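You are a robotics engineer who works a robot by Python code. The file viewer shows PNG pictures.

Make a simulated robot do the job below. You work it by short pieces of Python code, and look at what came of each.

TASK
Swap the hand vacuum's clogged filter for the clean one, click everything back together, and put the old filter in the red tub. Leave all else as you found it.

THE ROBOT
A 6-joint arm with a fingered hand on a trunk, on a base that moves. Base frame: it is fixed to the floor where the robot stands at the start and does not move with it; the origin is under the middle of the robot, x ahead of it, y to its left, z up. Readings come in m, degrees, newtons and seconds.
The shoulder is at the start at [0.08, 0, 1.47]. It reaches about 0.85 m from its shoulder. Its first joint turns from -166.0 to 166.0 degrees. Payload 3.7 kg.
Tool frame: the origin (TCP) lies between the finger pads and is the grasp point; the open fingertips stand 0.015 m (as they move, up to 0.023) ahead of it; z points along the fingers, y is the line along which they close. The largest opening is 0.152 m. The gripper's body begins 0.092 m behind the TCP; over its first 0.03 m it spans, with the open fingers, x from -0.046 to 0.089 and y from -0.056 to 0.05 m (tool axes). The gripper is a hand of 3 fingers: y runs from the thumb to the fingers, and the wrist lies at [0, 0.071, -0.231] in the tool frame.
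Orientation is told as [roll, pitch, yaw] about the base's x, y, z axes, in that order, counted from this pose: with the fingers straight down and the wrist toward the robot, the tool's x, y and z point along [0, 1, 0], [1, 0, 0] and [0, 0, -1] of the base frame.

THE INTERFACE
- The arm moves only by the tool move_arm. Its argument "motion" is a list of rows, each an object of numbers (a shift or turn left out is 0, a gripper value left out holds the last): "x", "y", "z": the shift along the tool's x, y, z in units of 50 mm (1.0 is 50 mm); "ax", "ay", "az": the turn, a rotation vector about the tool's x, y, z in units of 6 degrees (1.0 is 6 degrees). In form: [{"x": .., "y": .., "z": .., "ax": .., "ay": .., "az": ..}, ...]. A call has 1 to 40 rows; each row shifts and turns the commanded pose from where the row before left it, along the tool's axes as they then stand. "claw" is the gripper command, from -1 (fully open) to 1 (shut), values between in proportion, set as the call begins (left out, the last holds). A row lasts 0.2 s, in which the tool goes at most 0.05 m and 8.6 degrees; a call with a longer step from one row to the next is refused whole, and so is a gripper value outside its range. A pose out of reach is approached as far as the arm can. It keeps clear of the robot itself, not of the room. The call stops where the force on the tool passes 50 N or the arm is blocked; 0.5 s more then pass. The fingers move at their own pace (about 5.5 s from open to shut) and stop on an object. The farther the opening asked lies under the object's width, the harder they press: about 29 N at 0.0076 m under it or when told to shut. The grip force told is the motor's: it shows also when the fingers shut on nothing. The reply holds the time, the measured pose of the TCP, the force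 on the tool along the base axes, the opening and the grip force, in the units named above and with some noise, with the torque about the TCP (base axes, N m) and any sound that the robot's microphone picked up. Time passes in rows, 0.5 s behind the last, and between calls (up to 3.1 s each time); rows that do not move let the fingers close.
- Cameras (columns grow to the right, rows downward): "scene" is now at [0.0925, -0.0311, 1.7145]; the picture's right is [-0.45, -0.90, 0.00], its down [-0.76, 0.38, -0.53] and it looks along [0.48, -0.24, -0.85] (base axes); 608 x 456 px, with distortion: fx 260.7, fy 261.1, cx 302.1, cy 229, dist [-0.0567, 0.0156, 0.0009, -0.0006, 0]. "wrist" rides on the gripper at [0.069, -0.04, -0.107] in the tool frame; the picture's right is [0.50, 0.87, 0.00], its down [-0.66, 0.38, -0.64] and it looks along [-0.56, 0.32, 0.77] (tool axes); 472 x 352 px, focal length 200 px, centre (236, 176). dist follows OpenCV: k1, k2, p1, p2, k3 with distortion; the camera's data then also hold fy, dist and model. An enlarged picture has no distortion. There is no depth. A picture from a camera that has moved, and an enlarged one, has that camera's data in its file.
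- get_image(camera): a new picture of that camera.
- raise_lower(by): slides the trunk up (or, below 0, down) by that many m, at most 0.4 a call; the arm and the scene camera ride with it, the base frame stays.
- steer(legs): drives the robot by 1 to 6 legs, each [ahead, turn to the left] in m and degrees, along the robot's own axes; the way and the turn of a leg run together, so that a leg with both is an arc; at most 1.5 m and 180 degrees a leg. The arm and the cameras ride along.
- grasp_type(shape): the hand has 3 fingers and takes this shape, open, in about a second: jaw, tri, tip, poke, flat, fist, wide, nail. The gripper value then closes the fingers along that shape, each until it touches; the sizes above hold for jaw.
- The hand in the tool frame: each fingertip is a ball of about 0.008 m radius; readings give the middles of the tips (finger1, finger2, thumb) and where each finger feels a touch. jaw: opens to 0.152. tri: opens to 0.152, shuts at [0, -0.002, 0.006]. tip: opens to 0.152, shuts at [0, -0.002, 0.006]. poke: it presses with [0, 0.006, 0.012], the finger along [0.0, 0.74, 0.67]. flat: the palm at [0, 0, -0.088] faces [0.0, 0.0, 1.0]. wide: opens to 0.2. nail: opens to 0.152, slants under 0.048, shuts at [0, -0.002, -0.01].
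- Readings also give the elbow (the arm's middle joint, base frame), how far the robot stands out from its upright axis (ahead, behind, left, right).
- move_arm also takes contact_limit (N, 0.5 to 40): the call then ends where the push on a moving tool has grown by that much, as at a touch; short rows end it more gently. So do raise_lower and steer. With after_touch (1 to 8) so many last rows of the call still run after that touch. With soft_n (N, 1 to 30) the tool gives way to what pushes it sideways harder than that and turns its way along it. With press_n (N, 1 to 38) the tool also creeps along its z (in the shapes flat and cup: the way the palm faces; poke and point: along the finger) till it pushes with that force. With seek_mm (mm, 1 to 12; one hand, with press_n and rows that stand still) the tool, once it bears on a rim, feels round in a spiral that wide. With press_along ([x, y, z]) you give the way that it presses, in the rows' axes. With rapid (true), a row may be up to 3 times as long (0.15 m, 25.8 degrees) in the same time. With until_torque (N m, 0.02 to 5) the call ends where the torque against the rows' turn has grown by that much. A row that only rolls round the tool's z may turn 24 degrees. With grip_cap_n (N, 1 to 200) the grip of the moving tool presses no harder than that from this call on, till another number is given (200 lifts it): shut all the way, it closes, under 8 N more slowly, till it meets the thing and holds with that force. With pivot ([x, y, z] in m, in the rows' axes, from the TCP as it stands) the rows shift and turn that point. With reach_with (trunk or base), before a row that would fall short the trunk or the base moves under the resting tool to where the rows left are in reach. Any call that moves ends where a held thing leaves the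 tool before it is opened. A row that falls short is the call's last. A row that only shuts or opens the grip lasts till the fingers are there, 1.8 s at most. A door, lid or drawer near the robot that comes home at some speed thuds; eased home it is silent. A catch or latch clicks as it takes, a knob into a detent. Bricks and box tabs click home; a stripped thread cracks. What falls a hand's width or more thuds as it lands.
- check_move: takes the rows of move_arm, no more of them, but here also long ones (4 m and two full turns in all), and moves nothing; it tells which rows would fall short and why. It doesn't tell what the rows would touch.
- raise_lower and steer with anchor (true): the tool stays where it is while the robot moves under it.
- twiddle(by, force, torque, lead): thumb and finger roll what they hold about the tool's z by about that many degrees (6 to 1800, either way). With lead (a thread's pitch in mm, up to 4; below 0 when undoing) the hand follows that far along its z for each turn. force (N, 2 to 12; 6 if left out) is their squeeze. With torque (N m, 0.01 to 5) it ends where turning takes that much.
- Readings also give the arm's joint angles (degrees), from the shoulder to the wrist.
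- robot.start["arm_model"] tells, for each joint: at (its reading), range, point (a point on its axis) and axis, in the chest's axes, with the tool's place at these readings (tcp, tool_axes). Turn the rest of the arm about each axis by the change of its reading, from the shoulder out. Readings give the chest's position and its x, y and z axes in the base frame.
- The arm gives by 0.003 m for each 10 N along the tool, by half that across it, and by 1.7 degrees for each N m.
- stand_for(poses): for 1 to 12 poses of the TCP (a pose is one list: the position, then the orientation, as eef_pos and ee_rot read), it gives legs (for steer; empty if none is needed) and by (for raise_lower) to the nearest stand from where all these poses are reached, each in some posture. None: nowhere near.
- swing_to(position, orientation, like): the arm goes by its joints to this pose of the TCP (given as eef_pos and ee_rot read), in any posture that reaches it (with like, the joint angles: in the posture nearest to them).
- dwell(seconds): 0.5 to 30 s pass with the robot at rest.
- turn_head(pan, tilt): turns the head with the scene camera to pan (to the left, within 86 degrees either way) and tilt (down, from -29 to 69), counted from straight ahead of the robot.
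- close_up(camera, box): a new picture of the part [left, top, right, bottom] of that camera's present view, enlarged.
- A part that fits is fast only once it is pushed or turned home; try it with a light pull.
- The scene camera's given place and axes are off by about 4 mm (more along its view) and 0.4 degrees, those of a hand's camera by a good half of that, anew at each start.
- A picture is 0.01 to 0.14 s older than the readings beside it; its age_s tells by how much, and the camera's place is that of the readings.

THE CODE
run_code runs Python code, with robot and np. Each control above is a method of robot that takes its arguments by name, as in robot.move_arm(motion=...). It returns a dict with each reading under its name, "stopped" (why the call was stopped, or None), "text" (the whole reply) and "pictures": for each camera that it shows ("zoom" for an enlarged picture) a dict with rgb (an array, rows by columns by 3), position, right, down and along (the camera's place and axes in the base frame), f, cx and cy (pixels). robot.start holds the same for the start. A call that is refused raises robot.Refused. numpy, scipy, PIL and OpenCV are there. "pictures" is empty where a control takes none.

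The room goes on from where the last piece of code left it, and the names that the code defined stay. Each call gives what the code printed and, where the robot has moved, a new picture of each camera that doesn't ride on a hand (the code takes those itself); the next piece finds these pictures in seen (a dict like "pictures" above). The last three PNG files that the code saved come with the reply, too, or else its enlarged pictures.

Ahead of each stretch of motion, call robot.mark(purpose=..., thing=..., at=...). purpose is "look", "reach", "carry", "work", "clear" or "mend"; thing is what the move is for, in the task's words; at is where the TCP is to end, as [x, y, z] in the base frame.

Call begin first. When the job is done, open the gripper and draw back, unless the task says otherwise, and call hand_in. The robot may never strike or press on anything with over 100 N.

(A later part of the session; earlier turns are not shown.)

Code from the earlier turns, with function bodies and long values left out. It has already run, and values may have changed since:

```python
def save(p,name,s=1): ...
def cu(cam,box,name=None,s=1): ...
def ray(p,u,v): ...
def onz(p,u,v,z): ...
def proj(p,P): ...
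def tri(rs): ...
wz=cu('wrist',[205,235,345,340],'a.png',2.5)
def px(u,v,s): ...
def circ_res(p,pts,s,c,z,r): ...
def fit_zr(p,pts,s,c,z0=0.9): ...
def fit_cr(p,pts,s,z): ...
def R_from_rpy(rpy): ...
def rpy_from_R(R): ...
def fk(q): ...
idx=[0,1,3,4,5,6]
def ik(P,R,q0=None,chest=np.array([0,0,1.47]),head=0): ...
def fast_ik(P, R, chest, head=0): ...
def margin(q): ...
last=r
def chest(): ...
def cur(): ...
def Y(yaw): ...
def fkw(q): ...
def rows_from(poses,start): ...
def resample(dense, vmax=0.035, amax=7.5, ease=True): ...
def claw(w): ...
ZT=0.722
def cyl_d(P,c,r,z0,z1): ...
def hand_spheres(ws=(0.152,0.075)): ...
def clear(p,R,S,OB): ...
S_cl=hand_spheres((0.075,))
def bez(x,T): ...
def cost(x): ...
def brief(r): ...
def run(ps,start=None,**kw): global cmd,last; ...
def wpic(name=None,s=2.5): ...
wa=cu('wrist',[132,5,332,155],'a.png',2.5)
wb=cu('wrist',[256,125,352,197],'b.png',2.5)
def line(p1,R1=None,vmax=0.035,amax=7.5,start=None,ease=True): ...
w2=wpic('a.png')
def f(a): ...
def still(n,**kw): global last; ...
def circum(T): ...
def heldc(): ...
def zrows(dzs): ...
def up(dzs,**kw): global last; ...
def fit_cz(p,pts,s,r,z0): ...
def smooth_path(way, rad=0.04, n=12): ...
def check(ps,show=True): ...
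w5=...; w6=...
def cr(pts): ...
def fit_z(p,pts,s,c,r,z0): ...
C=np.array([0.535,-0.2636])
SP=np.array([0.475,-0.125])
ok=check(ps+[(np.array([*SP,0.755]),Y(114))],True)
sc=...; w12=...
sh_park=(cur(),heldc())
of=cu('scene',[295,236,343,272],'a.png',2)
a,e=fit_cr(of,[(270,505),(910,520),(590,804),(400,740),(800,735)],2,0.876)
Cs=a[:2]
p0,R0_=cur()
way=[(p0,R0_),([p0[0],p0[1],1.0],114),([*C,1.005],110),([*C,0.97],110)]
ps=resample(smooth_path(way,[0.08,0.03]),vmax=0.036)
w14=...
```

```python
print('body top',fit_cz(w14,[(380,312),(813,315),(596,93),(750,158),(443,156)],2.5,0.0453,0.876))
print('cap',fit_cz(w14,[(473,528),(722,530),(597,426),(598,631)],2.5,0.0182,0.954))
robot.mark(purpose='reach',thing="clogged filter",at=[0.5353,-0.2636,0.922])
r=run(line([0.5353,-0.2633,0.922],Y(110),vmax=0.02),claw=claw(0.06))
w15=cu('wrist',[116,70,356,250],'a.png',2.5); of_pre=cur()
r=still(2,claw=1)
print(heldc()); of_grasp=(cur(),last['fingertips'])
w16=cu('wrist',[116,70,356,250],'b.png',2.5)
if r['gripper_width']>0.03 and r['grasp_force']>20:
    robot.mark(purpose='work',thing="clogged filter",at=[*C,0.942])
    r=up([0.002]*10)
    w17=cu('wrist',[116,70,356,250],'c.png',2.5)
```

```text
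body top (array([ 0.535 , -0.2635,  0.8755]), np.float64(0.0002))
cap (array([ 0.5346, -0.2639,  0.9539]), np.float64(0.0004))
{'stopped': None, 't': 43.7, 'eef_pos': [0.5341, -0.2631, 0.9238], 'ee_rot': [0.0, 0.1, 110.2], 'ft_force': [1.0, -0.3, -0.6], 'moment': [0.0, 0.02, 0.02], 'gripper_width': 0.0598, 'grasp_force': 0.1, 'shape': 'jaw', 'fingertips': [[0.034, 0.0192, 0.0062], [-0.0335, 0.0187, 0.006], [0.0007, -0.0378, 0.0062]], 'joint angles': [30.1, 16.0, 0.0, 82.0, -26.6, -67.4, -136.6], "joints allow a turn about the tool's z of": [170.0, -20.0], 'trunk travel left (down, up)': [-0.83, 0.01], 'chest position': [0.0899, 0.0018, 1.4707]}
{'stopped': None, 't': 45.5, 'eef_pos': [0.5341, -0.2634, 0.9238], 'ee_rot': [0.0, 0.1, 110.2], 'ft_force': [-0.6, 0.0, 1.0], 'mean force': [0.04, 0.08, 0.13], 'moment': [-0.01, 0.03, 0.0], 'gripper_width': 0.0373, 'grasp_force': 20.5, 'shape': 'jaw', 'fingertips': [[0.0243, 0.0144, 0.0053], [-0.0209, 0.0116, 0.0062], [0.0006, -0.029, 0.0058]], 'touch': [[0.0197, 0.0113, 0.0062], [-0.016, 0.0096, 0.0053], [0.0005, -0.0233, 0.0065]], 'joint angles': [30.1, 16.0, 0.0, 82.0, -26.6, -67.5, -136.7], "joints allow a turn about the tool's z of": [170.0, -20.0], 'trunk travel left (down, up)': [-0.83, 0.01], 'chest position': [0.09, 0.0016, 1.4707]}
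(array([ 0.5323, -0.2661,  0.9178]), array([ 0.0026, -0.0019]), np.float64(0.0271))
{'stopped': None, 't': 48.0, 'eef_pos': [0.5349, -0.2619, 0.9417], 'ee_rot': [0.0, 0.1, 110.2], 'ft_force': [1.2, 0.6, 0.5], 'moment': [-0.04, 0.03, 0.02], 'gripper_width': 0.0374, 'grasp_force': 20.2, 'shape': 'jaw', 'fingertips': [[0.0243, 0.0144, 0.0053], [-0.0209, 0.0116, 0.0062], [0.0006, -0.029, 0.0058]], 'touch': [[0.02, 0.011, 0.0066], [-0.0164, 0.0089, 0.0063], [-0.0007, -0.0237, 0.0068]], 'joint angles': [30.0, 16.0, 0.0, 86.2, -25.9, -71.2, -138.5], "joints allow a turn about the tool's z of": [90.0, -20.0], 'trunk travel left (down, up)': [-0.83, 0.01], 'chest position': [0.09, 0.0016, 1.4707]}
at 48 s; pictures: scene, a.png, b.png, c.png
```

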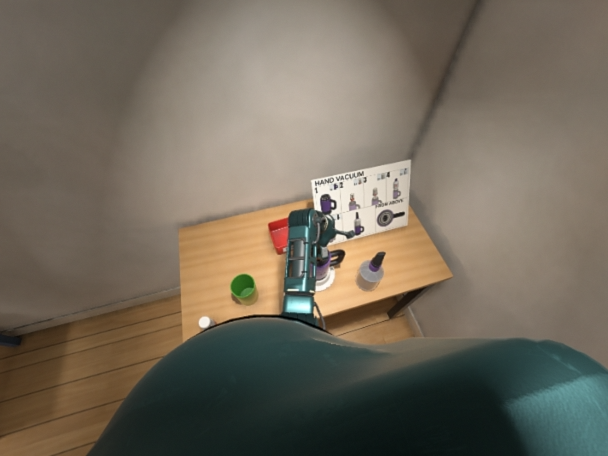

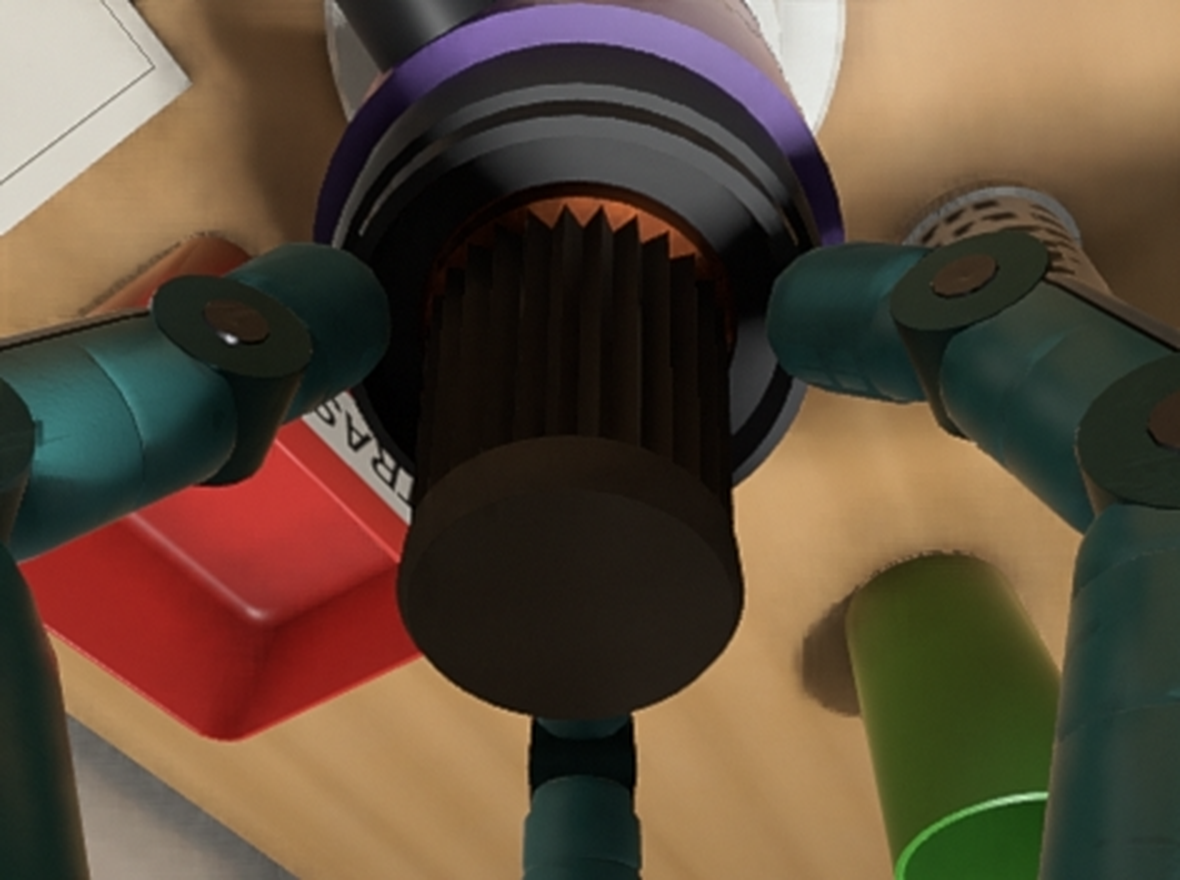

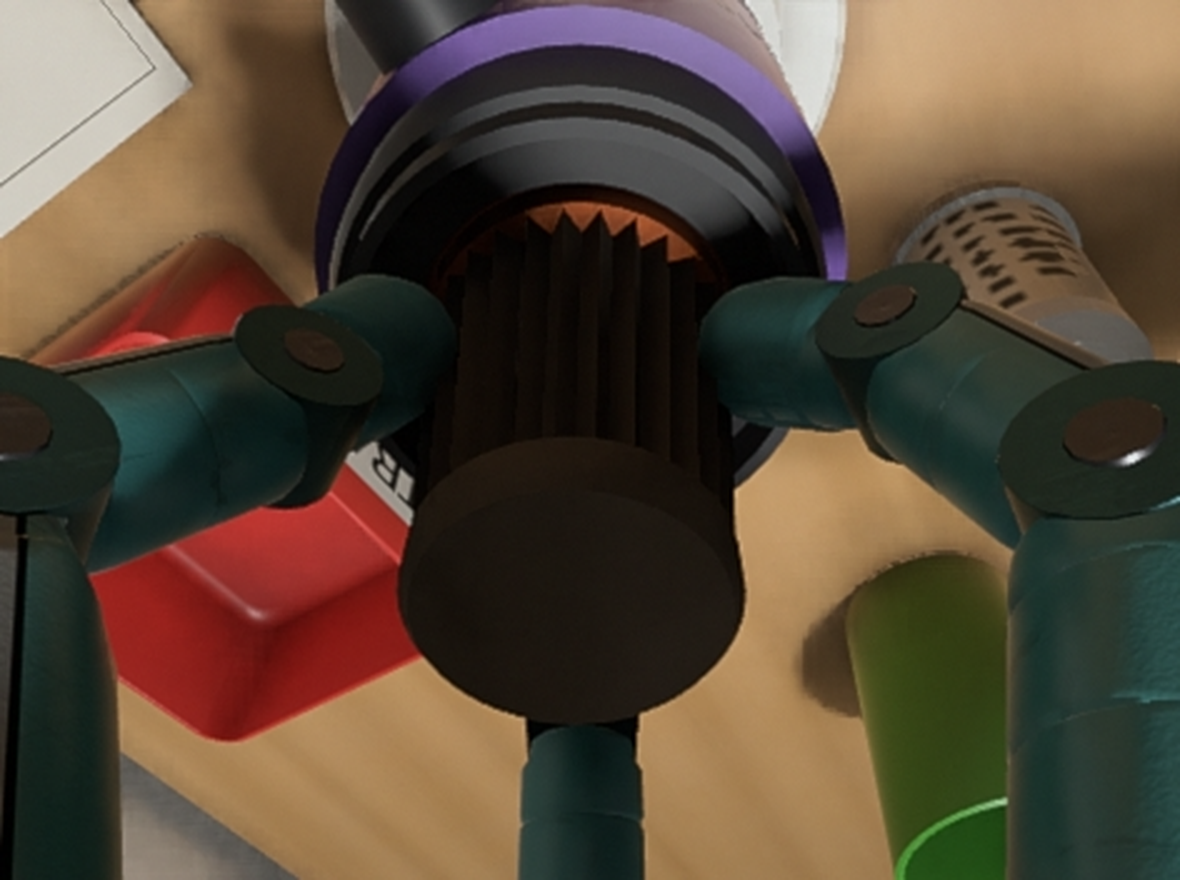

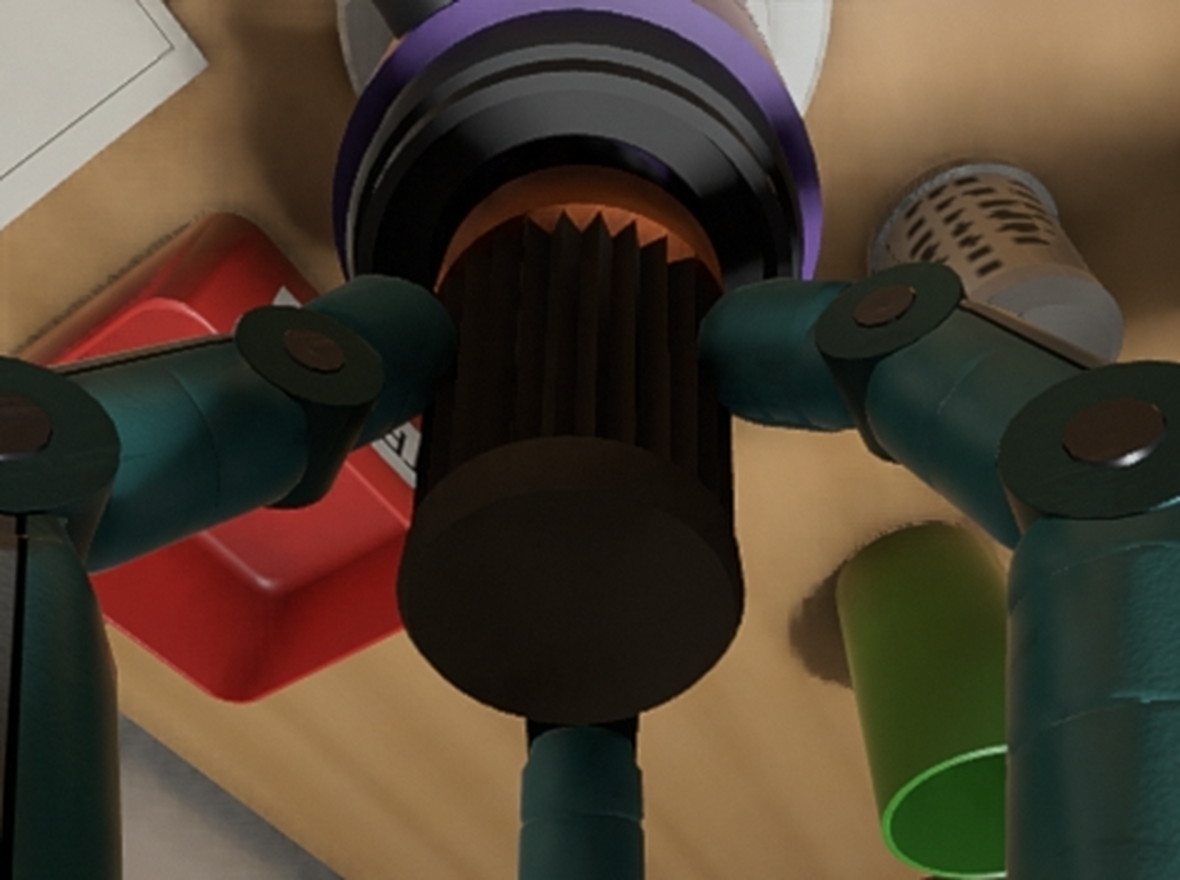

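```python
print('FL top',tri([ray(w17,*px(420,612,2.5)),ray(w12,*px(72,668,2.5))]),tri([ray(w14,*px(476,694,2.5)),ray(wa,*px(499,763,2.5))]))
print('BL top',tri([ray(w14,*px(265,800,2.5)),ray(wa,*px(312,877,2.5))]))
print([onz(sc,*px(u,v,2),0.775).round(3) for u,v in [(76,88),(408,-10),(505,224),(168,335)]])
TP=np.array([0.738,-0.232])
for yaw in (110,120,130):
    for dz in (-0.49,-0.47,-0.45,-0.43,-0.41):
        q,e=fast_ik([*TP,1.4707+dz],Y(yaw),chest());print(yaw,dz,q[idx].round(0),round(e,4))
```

```text
FL top (array([ 0.70917595, -0.15389297,  0.78026978]), [0.0015172794184698636, 0.0015172794184699192]) (array([ 0.68474705, -0.157193  ,  0.78893477]), [0.00024940184437683295, 0.0002494018443768638])
BL top (array([ 0.79833159, -0.17143979,  0.78942782]), [0.0001285897041446628, 0.00012858970414468082])
[array([ 0.804, -0.171,  0.775]), array([ 0.787, -0.321,  0.775]), array([ 0.662, -0.305,  0.775]), array([ 0.676, -0.158,  0.775])]
110 -0.49 [  17.   59.   13.  -40.  -52. -108.] 0.0151
110 -0.47 [  17.   61.   13.  -39.  -54. -109.] 0.0084
110 -0.45 [  17.   63.   13.  -38.  -56. -111.] 0.0022
110 -0.43 [  17.   59.   27.  -35.  -64. -118.] 0.0
110 -0.41 [  17.   57.   35.  -33.  -69. -121.] 0.0
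120 -0.49 [  18.   59.   13.  -36.  -46. -118.] 0.0083
120 -0.47 [  18.   61.   13.  -35.  -48. -120.] 0.0015
120 -0.45 [  18.   56.   30.  -31.  -57. -128.] 0.0
120 -0.43 [  18.   54.   37.  -29.  -63. -131.] 0.0
120 -0.41 [  18.   54.   43.  -28.  -67. -134.] 0.0
130 -0.49 [  19.   59.   13.  -31.  -41. -131.] 0.0027
130 -0.47 [  19.   54.   28.  -26.  -50. -138.] 0.0
130 -0.45 [  19.   52.   37.  -24.  -56. -142.] 0.0
130 -0.43 [  19.   51.   43.  -22.  -61. -144.] 0.0
130 -0.41 [  19.   51.   48.  -21.  -65. -146.] 0.0
at 48 s; pictures: none, as the robot has not moved
```

```python
Pw,Rw=np.array([0.5326,-0.2653,1.0505]),R_from_rpy([-0.1,-0.1,110.2])
for uv in [(410,340),(370,330),(243,386),(165,390),(150,500),(120,760)]:
    o,d=ray(w2,*px(*uv,2.5));o=Rw.T@(o-Pw);d=Rw.T@d
    print(uv,[(o+d*(x-o[0])/d[0]).round(4) for x in (0.009,)])
tubc=np.array([[0.682,-0.154],[0.803,-0.168],[0.786,-0.317],[0.665,-0.303]])
def tub_clear(P):
    out=[]
    for a,b in zip(tubc,np.roll(tubc,-1,0)):
        t=(b-a)/np.linalg.norm(b-a);nrm=np.array([t[1],-t[0]]);out.append((P[:2]-a)@nrm-0.003)
    return min(out)
A,B=np.array([0.631,-0.332,0.726]),np.array([0.776,-0.358,0.985])
def seg_d(P): t=np.clip((P-A)@(B-A)/((B-A)@(B-A)),0,1);return np.linalg.norm(P-A-t*(B-A))
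for yaw in (100,110,120,130):
  for tp in ([0.735,-0.228],[0.74,-0.228],[0.74,-0.222]):
    R=Y(yaw);p=np.array([*tp,0.766]);cs=[]
    for a in (30,150,270):
        u=np.array([np.cos(np.radians(a)),np.sin(np.radians(a))])
        cs.append(tub_clear(p+R@np.array([*(u*0.043),-0.015]))-0.011)
    print(yaw,tp,np.round(cs,3),'cam',round(seg_d(p+R@np.array([0.076,-0.044,-0.118]))-0.02,3))
```

```text
(410, 340) [array([ 0.009 , -0.0456, -0.0185])]
(370, 330) [array([ 0.009 , -0.0526, -0.021 ])]
(243, 386) [array([ 0.009 , -0.0619, -0.0469])]
(165, 390) [array([ 0.009 , -0.0684, -0.0526])]
(150, 500) [array([ 0.009 , -0.0608, -0.0686])]
(120, 760) [array([ 0.009 , -0.0491, -0.0921])]
100 [0.735, -0.228] [0.005 0.017 0.027] cam 0.056
100 [0.74, -0.228] [0.01  0.012 0.028] cam 0.053
100 [0.74, -0.222] [0.01  0.013 0.03 ] cam 0.058
110 [0.735, -0.228] [0.004 0.018 0.028] cam 0.042
110 [0.74, -0.228] [0.009 0.017 0.023] cam 0.04
110 [0.74, -0.222] [0.008 0.011 0.023] cam 0.045
120 [0.735, -0.228] [0.004 0.014 0.021] cam 0.029
120 [0.74, -0.228] [0.009 0.013 0.016] cam 0.027
120 [0.74, -0.222] [0.009 0.007 0.017] cam 0.033
130 [0.735, -0.228] [0.006 0.012 0.016] cam 0.019
130 [0.74, -0.228] [0.011 0.011 0.011] cam 0.018
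130 [0.74, -0.222] [0.01  0.005 0.011] cam 0.024
at 48 s; pictures: none, as the robot has not moved
```

```python
TP=np.array([0.74,-0.227])
p0,R0_=cur()
way=[(p0,R0_),([p0[0],p0[1],0.975],110),([*TP,1.066],112)]
ps=resample(smooth_path(way,[0.022]),vmax=0.03)
if check(ps+[(np.array([*TP,1.04]),Y(112))],True):
    robot.mark(purpose='carry',thing="old filter",at=[*TP,0.766])
    r=run(ps)
    w18=wpic('a.png');w19=cu('wrist',[136,0,336,150],'b.png',2.5)
```

```text
[ 0.535 -0.262  0.956] [ -0.   0. 110.] [  30.   17.   88.  -25.  -74. -140.] 0.0
[ 0.548 -0.26   0.98 ] [ -0.   0. 110.] [  29.   19.   90.  -26.  -78. -141.] 0.0
[ 0.573 -0.255  0.992] [  0.   0. 110.] [  27.   23.   86.  -26.  -79. -139.] 0.0
[ 0.599 -0.251  1.003] [  0.   0. 111.] [  25.   27.   82.  -27.  -79. -137.] 0.0
[ 0.625 -0.247  1.015] [  0.   0. 111.] [  23.   31.   77.  -28.  -79. -136.] 0.0
[ 0.65  -0.242  1.026] [  0.   0. 111.] [  21.   36.   71.  -29.  -79. -134.] 0.0
[ 0.676 -0.238  1.038] [  0.   0. 111.] [  20.   41.   64.  -30.  -78. -132.] 0.0
[ 0.702 -0.234  1.049] [  0.   0. 112.] [  19.   46.   56.  -30.  -76. -130.] 0.0
[ 0.727 -0.229  1.06 ] [  0.   0. 112.] [  17.   52.   45.  -31.  -73. -126.] 0.0
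[ 0.74  -0.227  1.066] [  0.   0. 112.] [  17.   56.   38.  -32.  -70. -124.] 0.0
[ 0.74  -0.227  1.04 ] [  0.   0. 112.] [  17.   58.   29.  -34.  -64. -120.] 0.0
every row is in reach
fingertips at the last pose, as now bent (base frame): [[0.713, -0.225, 1.035], [0.755, -0.21, 1.035], [0.751, -0.256, 1.035]]
{'stopped': None, 't': 50.5, 'eef_pos': [0.7382, -0.2268, 1.0664], 'ee_rot': [-0.2, -0.1, 111.8], 'ft_force': [0.4, -0.3, -0.1], 'moment': [-0.02, -0.03, 0.0], 'gripper_width': 0.0378, 'grasp_force': 20.1, 'shape': 'jaw', 'fingertips': [[0.0243, 0.0144, 0.0053], [-0.0209, 0.0116, 0.0062], [0.0006, -0.029, 0.0058]], 'touch': [[0.0194, 0.011, 0.0053], [-0.0161, 0.0086, 0.0064], [-0.0003, -0.0244, 0.0075]], 'joint angles': [16.7, 55.7, 0.0, 40.1, -32.1, -71.3, -124.3], "joints allow a turn about the tool's z of": [10.0, -40.0], 'trunk travel left (down, up)': [-0.83, 0.01], 'chest position': [0.0902, 0.0016, 1.4707]}
at 50 s; pictures: scene, a.png, b.png
```

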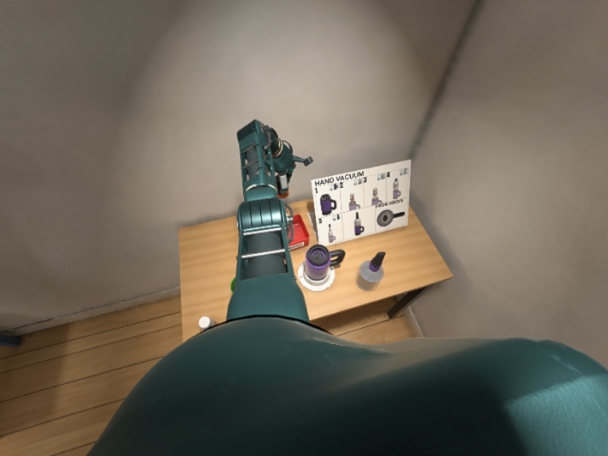

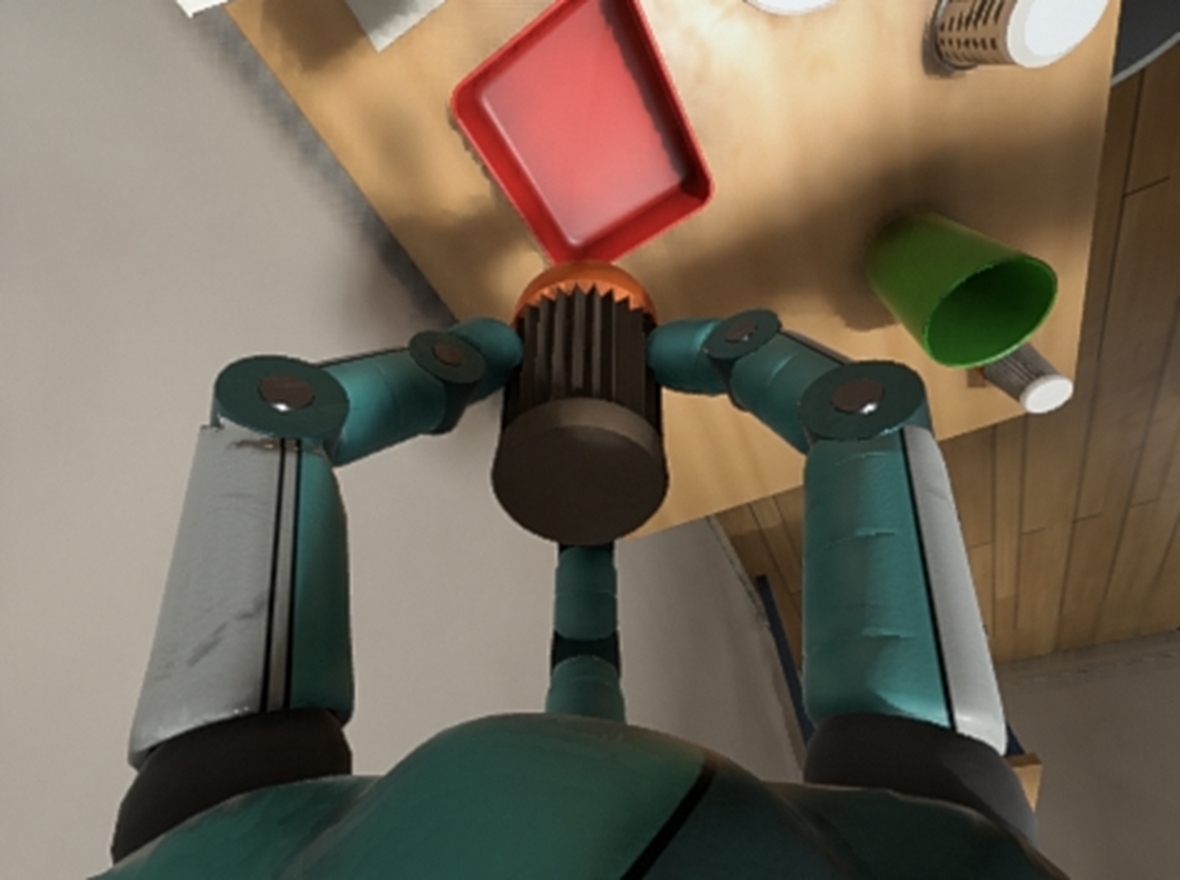

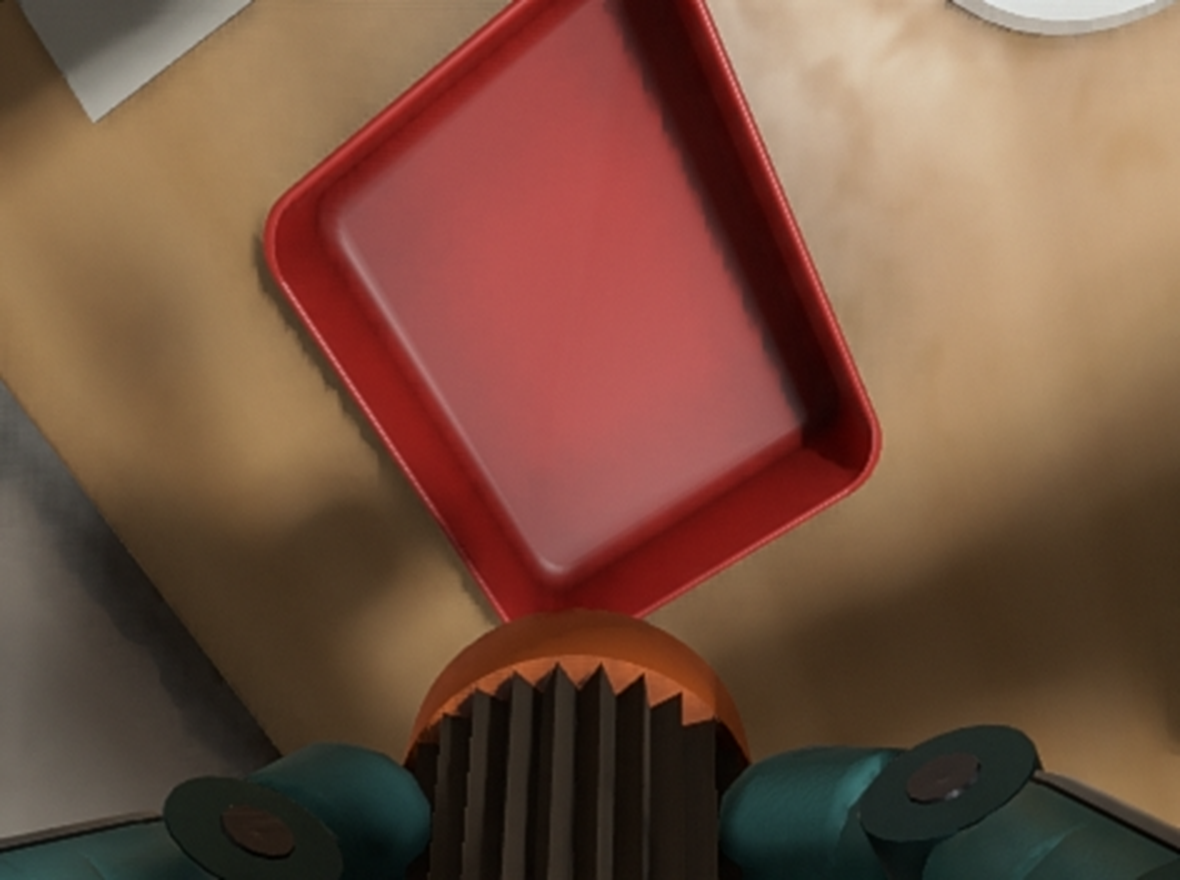

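```python
print('FL top',tri([ray(w19,*px(874,465,2.5)),ray(w14,*px(476,694,2.5))]))
for nme,uv in dict(front1=(770,170),front2=(850,360),left1=(750,552),back1=(390,447),right1=(400,100)).items():
    print(nme,onz(w19,*px(*uv,2.5),0.78).round(4))
print('card TL',tri([ray(w18,*px(188,17,2.5)),ray(w2,*px(65,467,2.5))]))
print('new filter top',tri([ray(w18,*px(1047,395,2.5)),ray(wb,*px(870,674,2.5)),ray(w5,*px(1023,704,2.5)),ray(w6,*px(1041,735,2.5))]))
es=cu('scene',[295,240,343,276],'a.png',2)
```

```text
FL top (array([ 0.68265131, -0.15923882,  0.7917868 ]), [0.0005276543546247958, 0.0005276543546247455])
front1 [ 0.6678 -0.2384  0.78  ]
front2 [ 0.6738 -0.1855  0.78  ]
left1 [ 0.7273 -0.1576  0.78  ]
back1 [ 0.7969 -0.2528  0.78  ]
right1 [ 0.7357 -0.311   0.78  ]
card TL (array([ 0.7810363 , -0.36159346,  0.98101281]), [0.0004348984001224306, 0.00043489840012241797])
new filter top (array([0.52434731, 0.17940771, 0.79557169]), [0.0016871020353864889, 0.001244852359622284, 0.001586499647226996, 0.0017414192393738301])
at 50 s; pictures: a.png
```

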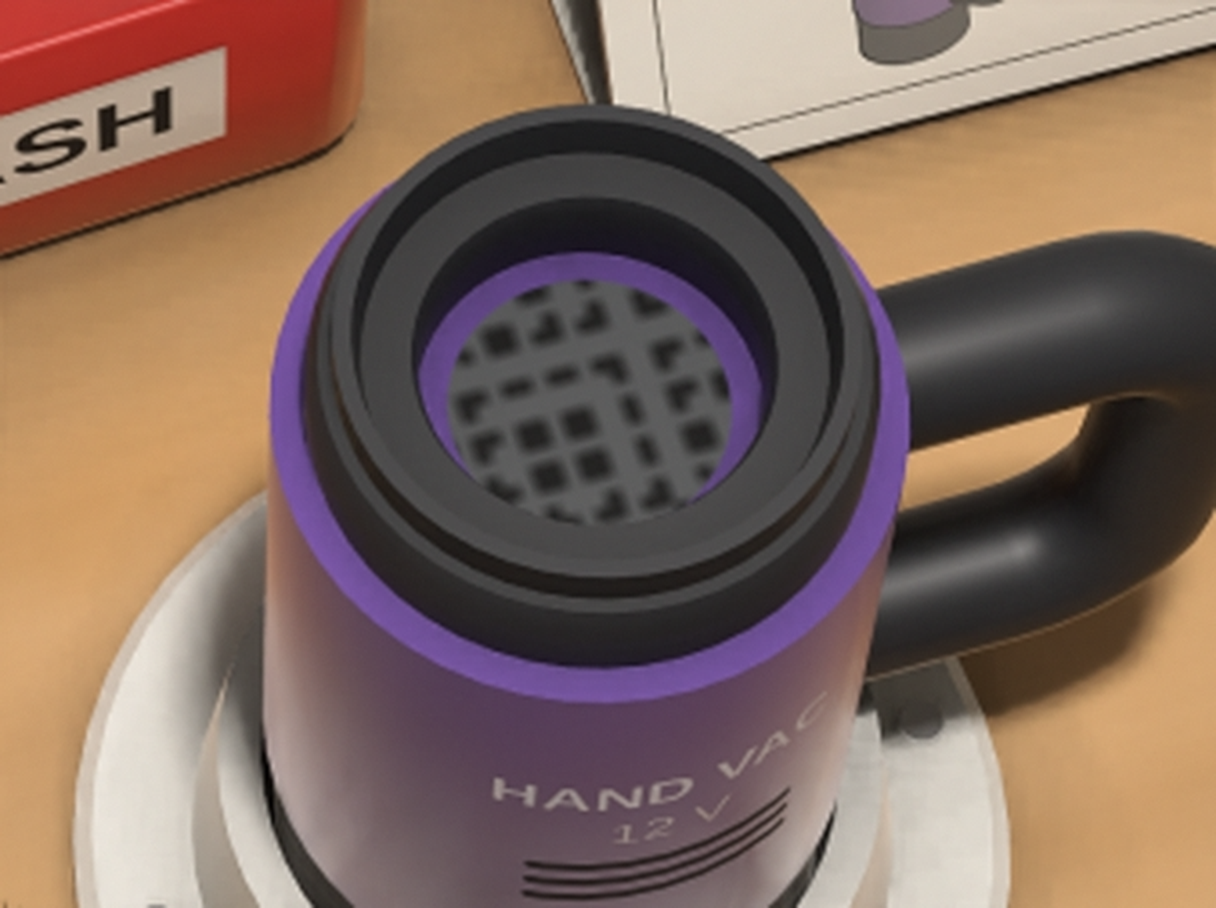

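```python
robot.mark(purpose='carry',thing="old filter",at=[0.738,-0.227,0.769])
r=robot.raise_lower(by=-0.283);last=r;brief(r)
w20=wpic('a.png')
if r['stopped'] is None:
    r=up([-0.003]*8,contact_limit=3)
    w21=wpic('b.png')
```

```text
{'stopped': None, 't': 54.7, 'eef_pos': [0.738, -0.2267, 0.7825], 'ee_rot': [-0.3, -0.1, 111.8], 'ft_force': [0.4, 0.4, -0.2], 'moment': [0.01, -0.01, 0.01], 'gripper_width': 0.0383, 'grasp_force': 20.1, 'shape': 'jaw', 'fingertips': [[0.0243, 0.0144, 0.0053], [-0.0207, 0.0121, 0.0053], [0.0007, -0.0281, 0.0061]], 'touch': [[0.0204, 0.0112, 0.0063], [-0.0177, 0.0093, 0.0064], [0.0, -0.0229, 0.0061]], 'joint angles': [16.8, 55.5, 0.0, 40.3, -32.0, -71.2, -124.4], 'trunk travel left (down, up)': [-0.547, 0.293], 'chest position': [0.0891, 0.0, 1.1859]}
{'stopped': "stopped in row 8: the force on the tool changed by as much as was asked; the commanded pose now lies on the row's line, as far along as the tool got", 't': 56.8, 'eef_pos': [0.7396, -0.227, 0.7684], 'ee_rot': [-0.3, -0.1, 111.8], 'ft_force': [0.0, -0.6, 0.0], 'moment': [-0.02, 0.0, 0.01], 'gripper_width': 0.0383, 'grasp_force': 27.5, 'shape': 'jaw', 'fingertips': [[0.0234, 0.0132, 0.0059], [-0.0207, 0.0121, 0.0053], [0.0007, -0.0281, 0.0061]], 'touch': [[0.0192, 0.0095, 0.0063], [-0.0165, 0.0095, 0.0063], [-0.0008, -0.0222, 0.0065]], 'joint angles': [16.6, 56.2, 0.0, 35.6, -32.9, -67.9, -122.0], "joints allow a turn about the tool's z of": [10.0, -40.0], 'trunk travel left (down, up)': [-0.547, 0.293], 'chest position': [0.089, 0.0002, 1.1858], 'stopped in row 8': "the force on the tool changed by as much as was asked; the commanded pose now lies on the row's line, as far along as the tool got"}
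at 57 s; pictures: scene, a.png, b.png
```

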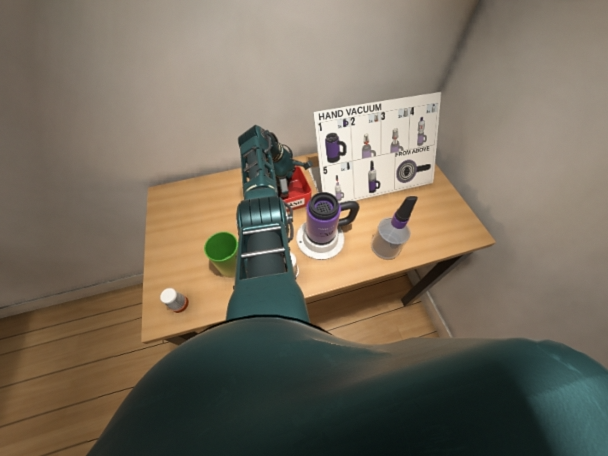

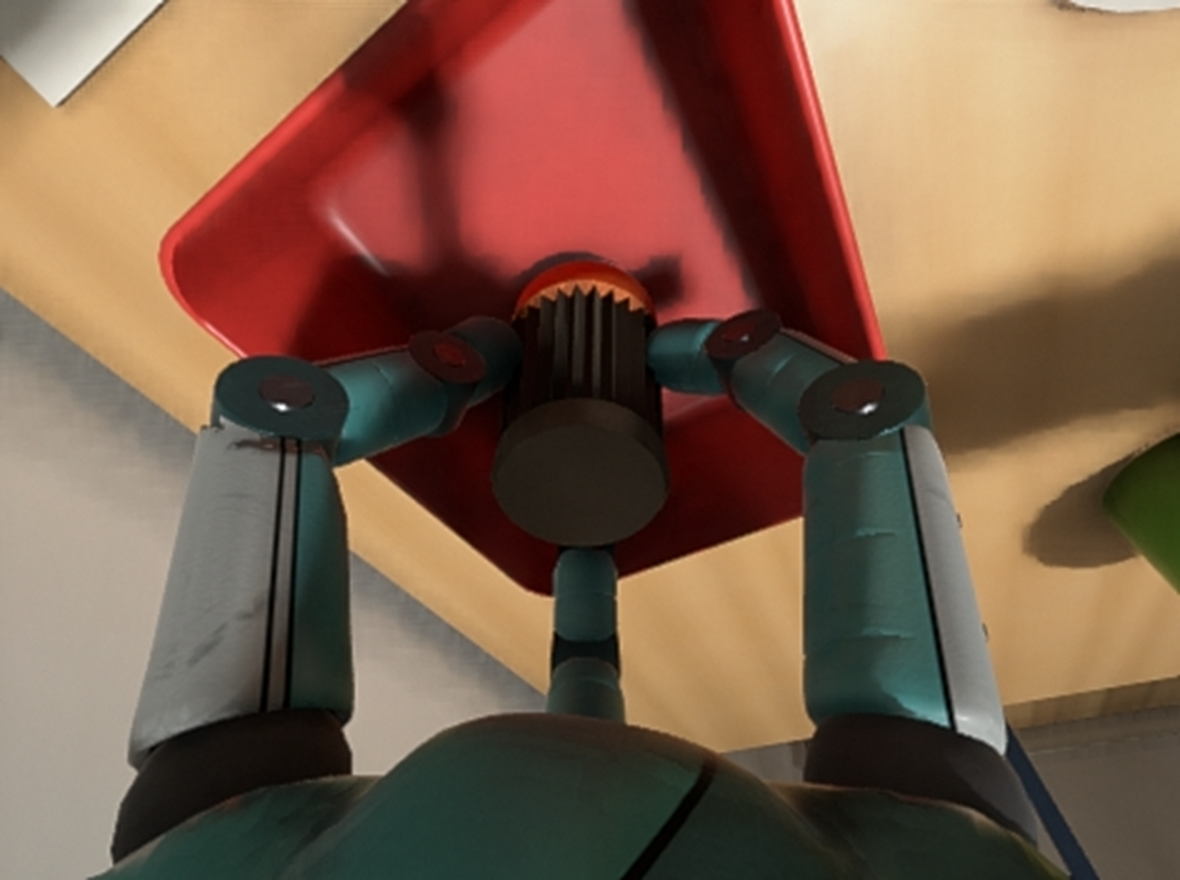

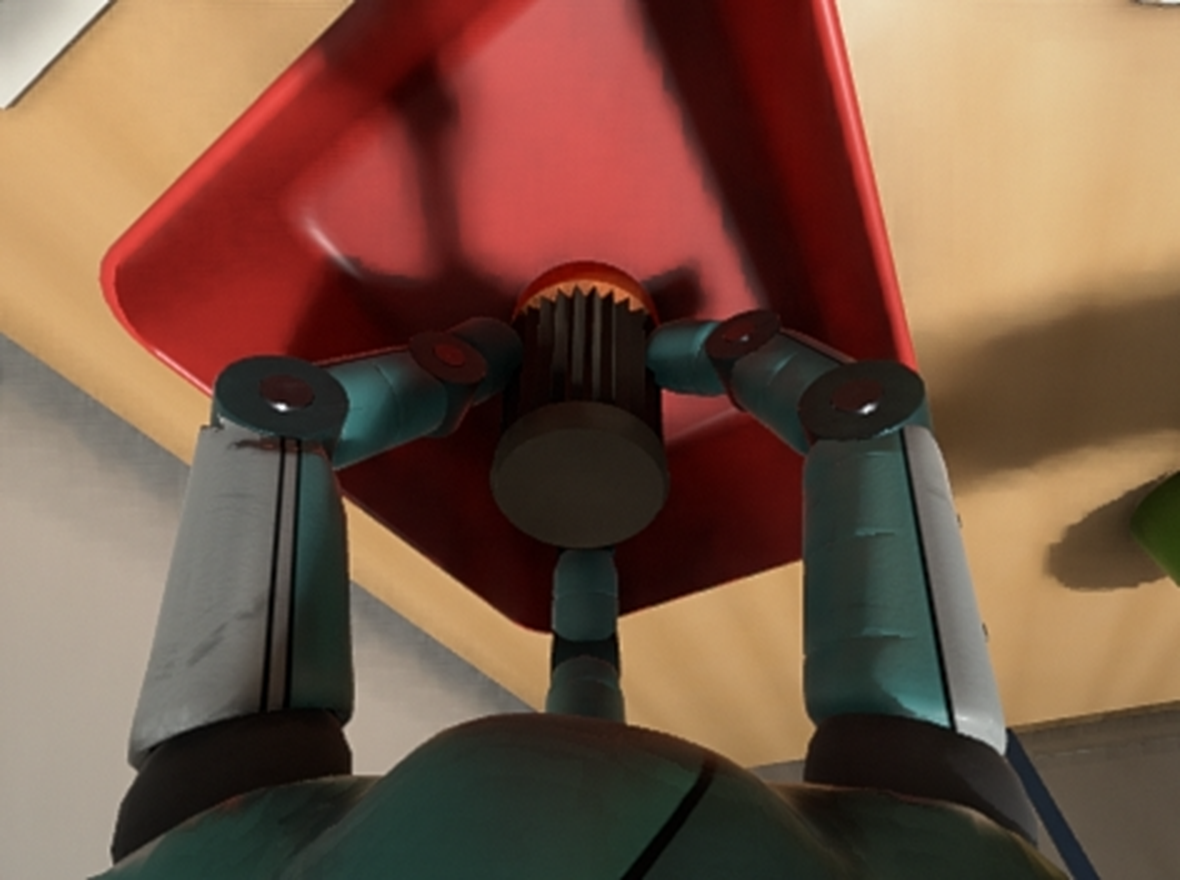

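```python
nf=cu('scene',[144,277,204,322],'a.png',2)
robot.mark(purpose='clear',thing="old filter",at=[0.739,-0.227,1.04])
r=still(1,claw=claw(0.058))
r=robot.raise_lower(by=0.275);last=r;brief(r)
w22=wpic('b.png')
FIL=np.array([0.523,0.180])
p0,R0_=cur()
way=[(p0,R0_),([0.66,0.02,0.985],125),([*FIL,0.90],135),([*FIL,0.83],135)]
ps=resample(smooth_path(way,[0.12,0.05]),vmax=0.04)
OB2={'cup':(np.array([0.567,0.017]),0.046,ZT,0.84),'fil':(FIL,0.02,ZT,0.797),'body':(C,0.046,ZT,0.90)}
print([ {k:round(v,3) for k,v in clear(p,R,S_cl,OB2).items()} for p,R in ps])
ok=check(ps+[(np.array([*FIL,0.765]),Y(135))],True)
```

```text
{'stopped': None, 't': 58.0, 'eef_pos': [0.7387, -0.2259, 0.7686], 'ee_rot': [-0.2, -0.1, 111.8], 'ft_force': [0.9, 0.4, 0.4], 'mean force': [0.24, 0.17, 0.88], 'moment': [-0.01, -0.03, -0.02], 'gripper_width': 0.0575, 'grasp_force': 0.1, 'shape': 'jaw', 'fingertips': [[0.0317, 0.0186, 0.0059], [-0.0336, 0.0194, 0.0059], [0.0, -0.0377, 0.007]], 'joint angles': [16.7, 56.2, 0.0, 35.6, -32.9, -67.9, -122.0], "joints allow a turn about the tool's z of": [10.0, -40.0], 'trunk travel left (down, up)': [-0.547, 0.293], 'chest position': [0.0893, 0.0, 1.1859]}
{'stopped': None, 't': 61.8, 'eef_pos': [0.7383, -0.2272, 1.0428], 'ee_rot': [-0.2, -0.2, 111.8], 'ft_force': [-0.9, -0.4, 0.7], 'moment': [-0.03, -0.03, -0.03], 'gripper_width': 0.0567, 'grasp_force': 0.0, 'shape': 'jaw', 'fingertips': [[0.0317, 0.0186, 0.0059], [-0.0336, 0.0194, 0.0059], [-0.0001, -0.0367, 0.006]], 'joint angles': [16.7, 56.1, 0.0, 35.6, -32.8, -67.8, -122.0], 'trunk travel left (down, up)': [-0.822, 0.018], 'chest position': [0.0897, 0.0002, 1.4616]}
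[{'cup': 0.268, 'fil': 0.45, 'body': 0.164}, {'cup': 0.236, 'fil': 0.414, 'body': 0.162}, {'cup': 0.206, 'fil': 0.378, 'body': 0.167}, {'cup': 0.179, 'fil': 0.343, 'body': 0.177}, {'cup': 0.156, 'fil': 0.309, 'body': 0.193}, {'cup': 0.136, 'fil': 0.274, 'body': 0.211}, {'cup': 0.122, 'fil': 0.24, 'body': 0.23}, {'cup': 0.11, 'fil': 0.207, 'body': 0.24}, {'cup': 0.097, 'fil': 0.175, 'body': 0.25}, {'cup': 0.087, 'fil': 0.145, 'body': 0.261}, {'cup': 0.076, 'fil': 0.119, 'body': 0.275}, {'cup': 0.075, 'fil': 0.098, 'body': 0.293}, {'cup': 0.077, 'fil': 0.072, 'body': 0.303}, {'cup': 0.076, 'fil': 0.039, 'body': 0.3}, {'cup': 0.07, 'fil': 0.024, 'body': 0.297}]
[ 0.733 -0.209  1.039] [ -0.  -0. 113.] [  15.   52.   44.  -32.  -71. -124.] 0.0
[ 0.721 -0.173  1.03 ] [ -0.  -0. 115.] [  12.   46.   55.  -32.  -76. -125.] 0.0
[ 0.709 -0.136  1.022] [ -0.  -0. 117.] [   8.   41.   62.  -32.  -79. -126.] 0.0
[ 0.698 -0.1    1.013] [ -0.  -0. 119.] [   4.   37.   68.  -33.  -82. -125.] 0.0
[ 0.686 -0.064  1.004] [ -0.  -0. 121.] [   0.   34.   72.  -34.  -84. -124.] 0.0
[ 0.671 -0.028  0.994] [ -0.  -0. 122.] [  -4.   31.   76.  -34.  -85. -122.] 0.0
[0.655 0.005 0.983] [ -0.  -0. 124.] [  -8.   28.   79.  -35.  -86. -120.] 0.0
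[0.637 0.038 0.971] [ -0.  -0. 126.] [ -13.   25.   81.  -36.  -87. -118.] 0.0
[0.616 0.068 0.958] [ -0.  -0. 128.] [ -17.   22.   83.  -37.  -88. -115.] 0.0
[0.594 0.097 0.944] [ -0.  -0. 130.] [ -22.   19.   84.  -38.  -89. -112.] 0.0
[0.57  0.125 0.929] [  0.   0. 132.] [ -27.   17.   84.  -38.  -89. -108.] 0.0
[0.547 0.152 0.914] [  0.   0. 133.] [ -32.   15.   83.  -39.  -89. -104.] 0.0
[0.529 0.173 0.887] [  0.   0. 135.] [-36.  14.  79. -40. -87. -99.] 0.0
[0.523 0.18  0.85 ] [  0.   0. 135.] [-37.  15.  69. -40. -80. -92.] 0.0
[0.523 0.18  0.83 ] [  0.   0. 135.] [-37.  16.  63. -41. -77. -89.] 0.0
[0.523 0.18  0.765] [  0.   0. 135.] [-37.  27.  29. -48. -60. -71.] 0.0
every row is in reach
fingertips at the last pose, as now bent (base frame): [[0.488, 0.171, 0.758], [0.534, 0.217, 0.758], [0.55, 0.154, 0.757]]
at 62 s; pictures: scene, a.png, b.png
```

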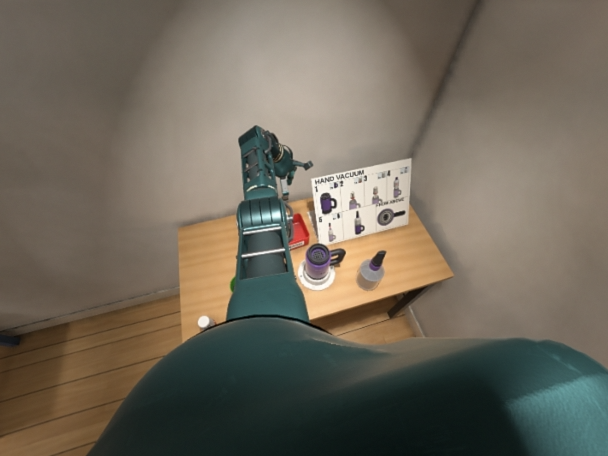

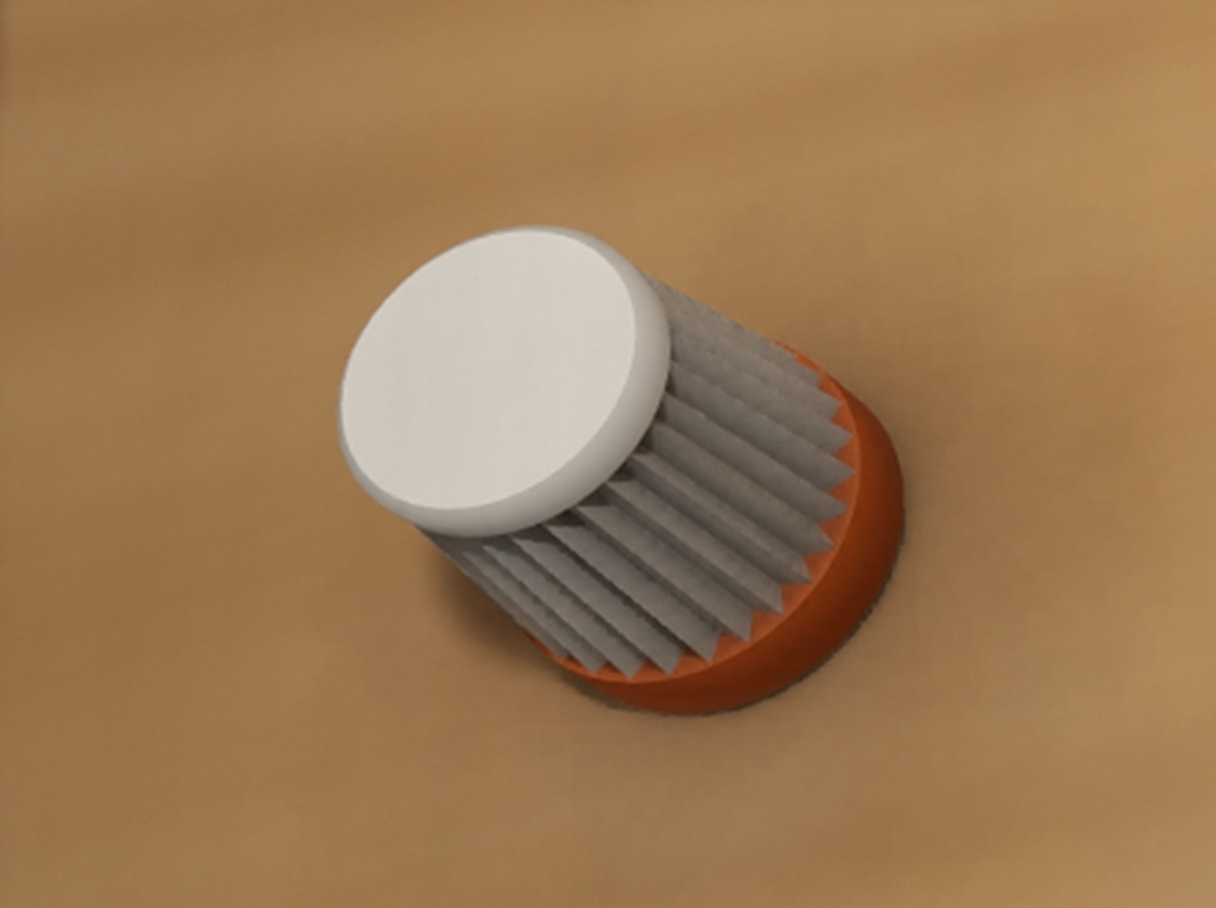

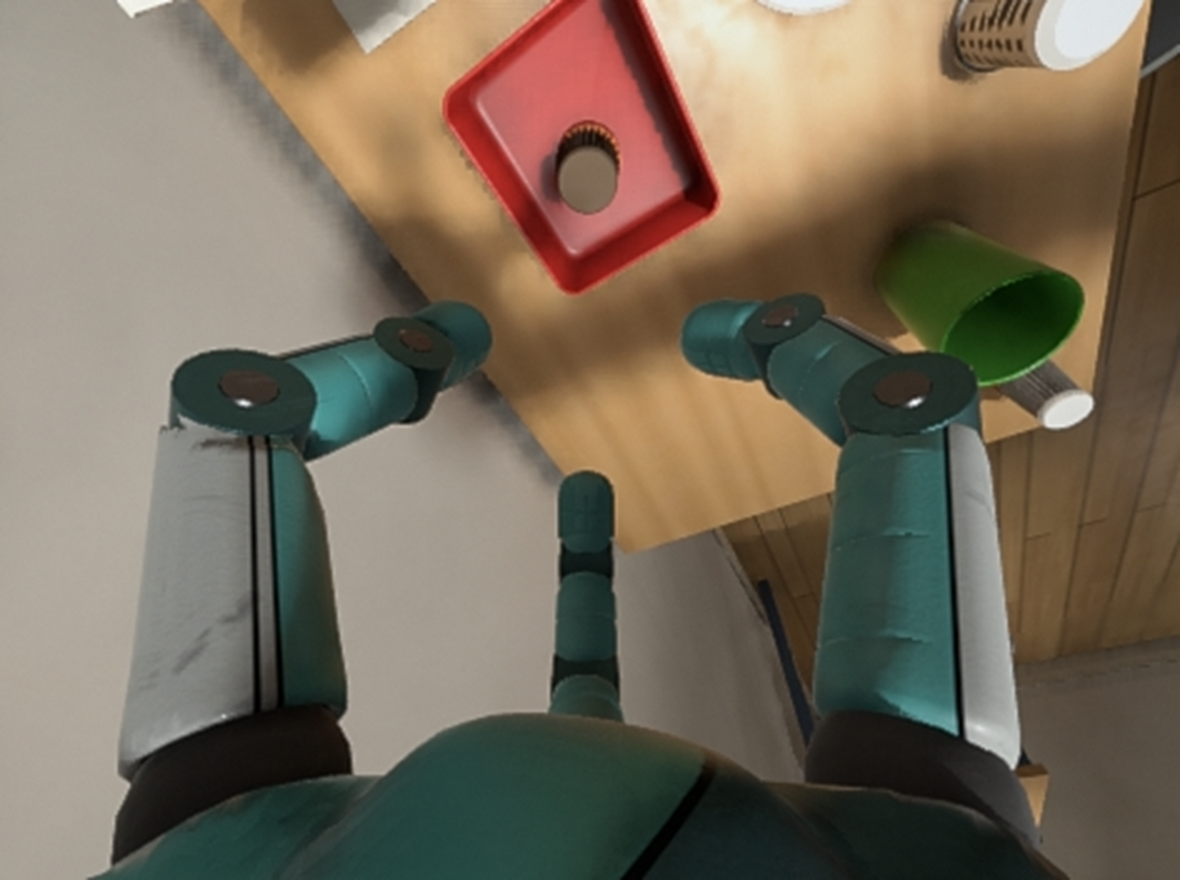

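```python
way=[(p0,R0_),([0.65,0.02,0.985],127),([*FIL,0.90],140),([*FIL,0.825],140)]
ps=resample(smooth_path(way,[0.12,0.05]),vmax=0.04)
if check(ps,False):
    robot.mark(purpose='reach',thing="clean filter",at=[*FIL,0.77])
    r=run(ps,claw=claw(0.066))
    w23=cu('wrist',[116,40,356,220],'b.png',2.5)
```

```text
every row is in reach
fingertips at the last pose, as now bent (base frame): [[0.489, 0.168, 0.818], [0.531, 0.218, 0.818], [0.553, 0.157, 0.817]]
{'stopped': None, 't': 65.1, 'eef_pos': [0.5241, 0.1803, 0.825], 'ee_rot': [0.3, 0.0, 139.9], 'ft_force': [0.0, 1.1, -0.2], 'moment': [-0.01, -0.04, -0.01], 'gripper_width': 0.0644, 'grasp_force': 0.0, 'shape': 'jaw', 'fingertips': [[0.0348, 0.0199, 0.0066], [-0.0361, 0.0213, 0.0056], [0.0005, -0.0412, 0.0073]], 'joint angles': [-37.0, 16.1, 0.0, 62.0, -41.0, -72.9, -92.2], "joints allow a turn about the tool's z of": [70.0, -60.0], 'trunk travel left (down, up)': [-0.822, 0.018], 'chest position': [0.0899, 0.0006, 1.4617]}
at 65 s; pictures: scene, b.png
```

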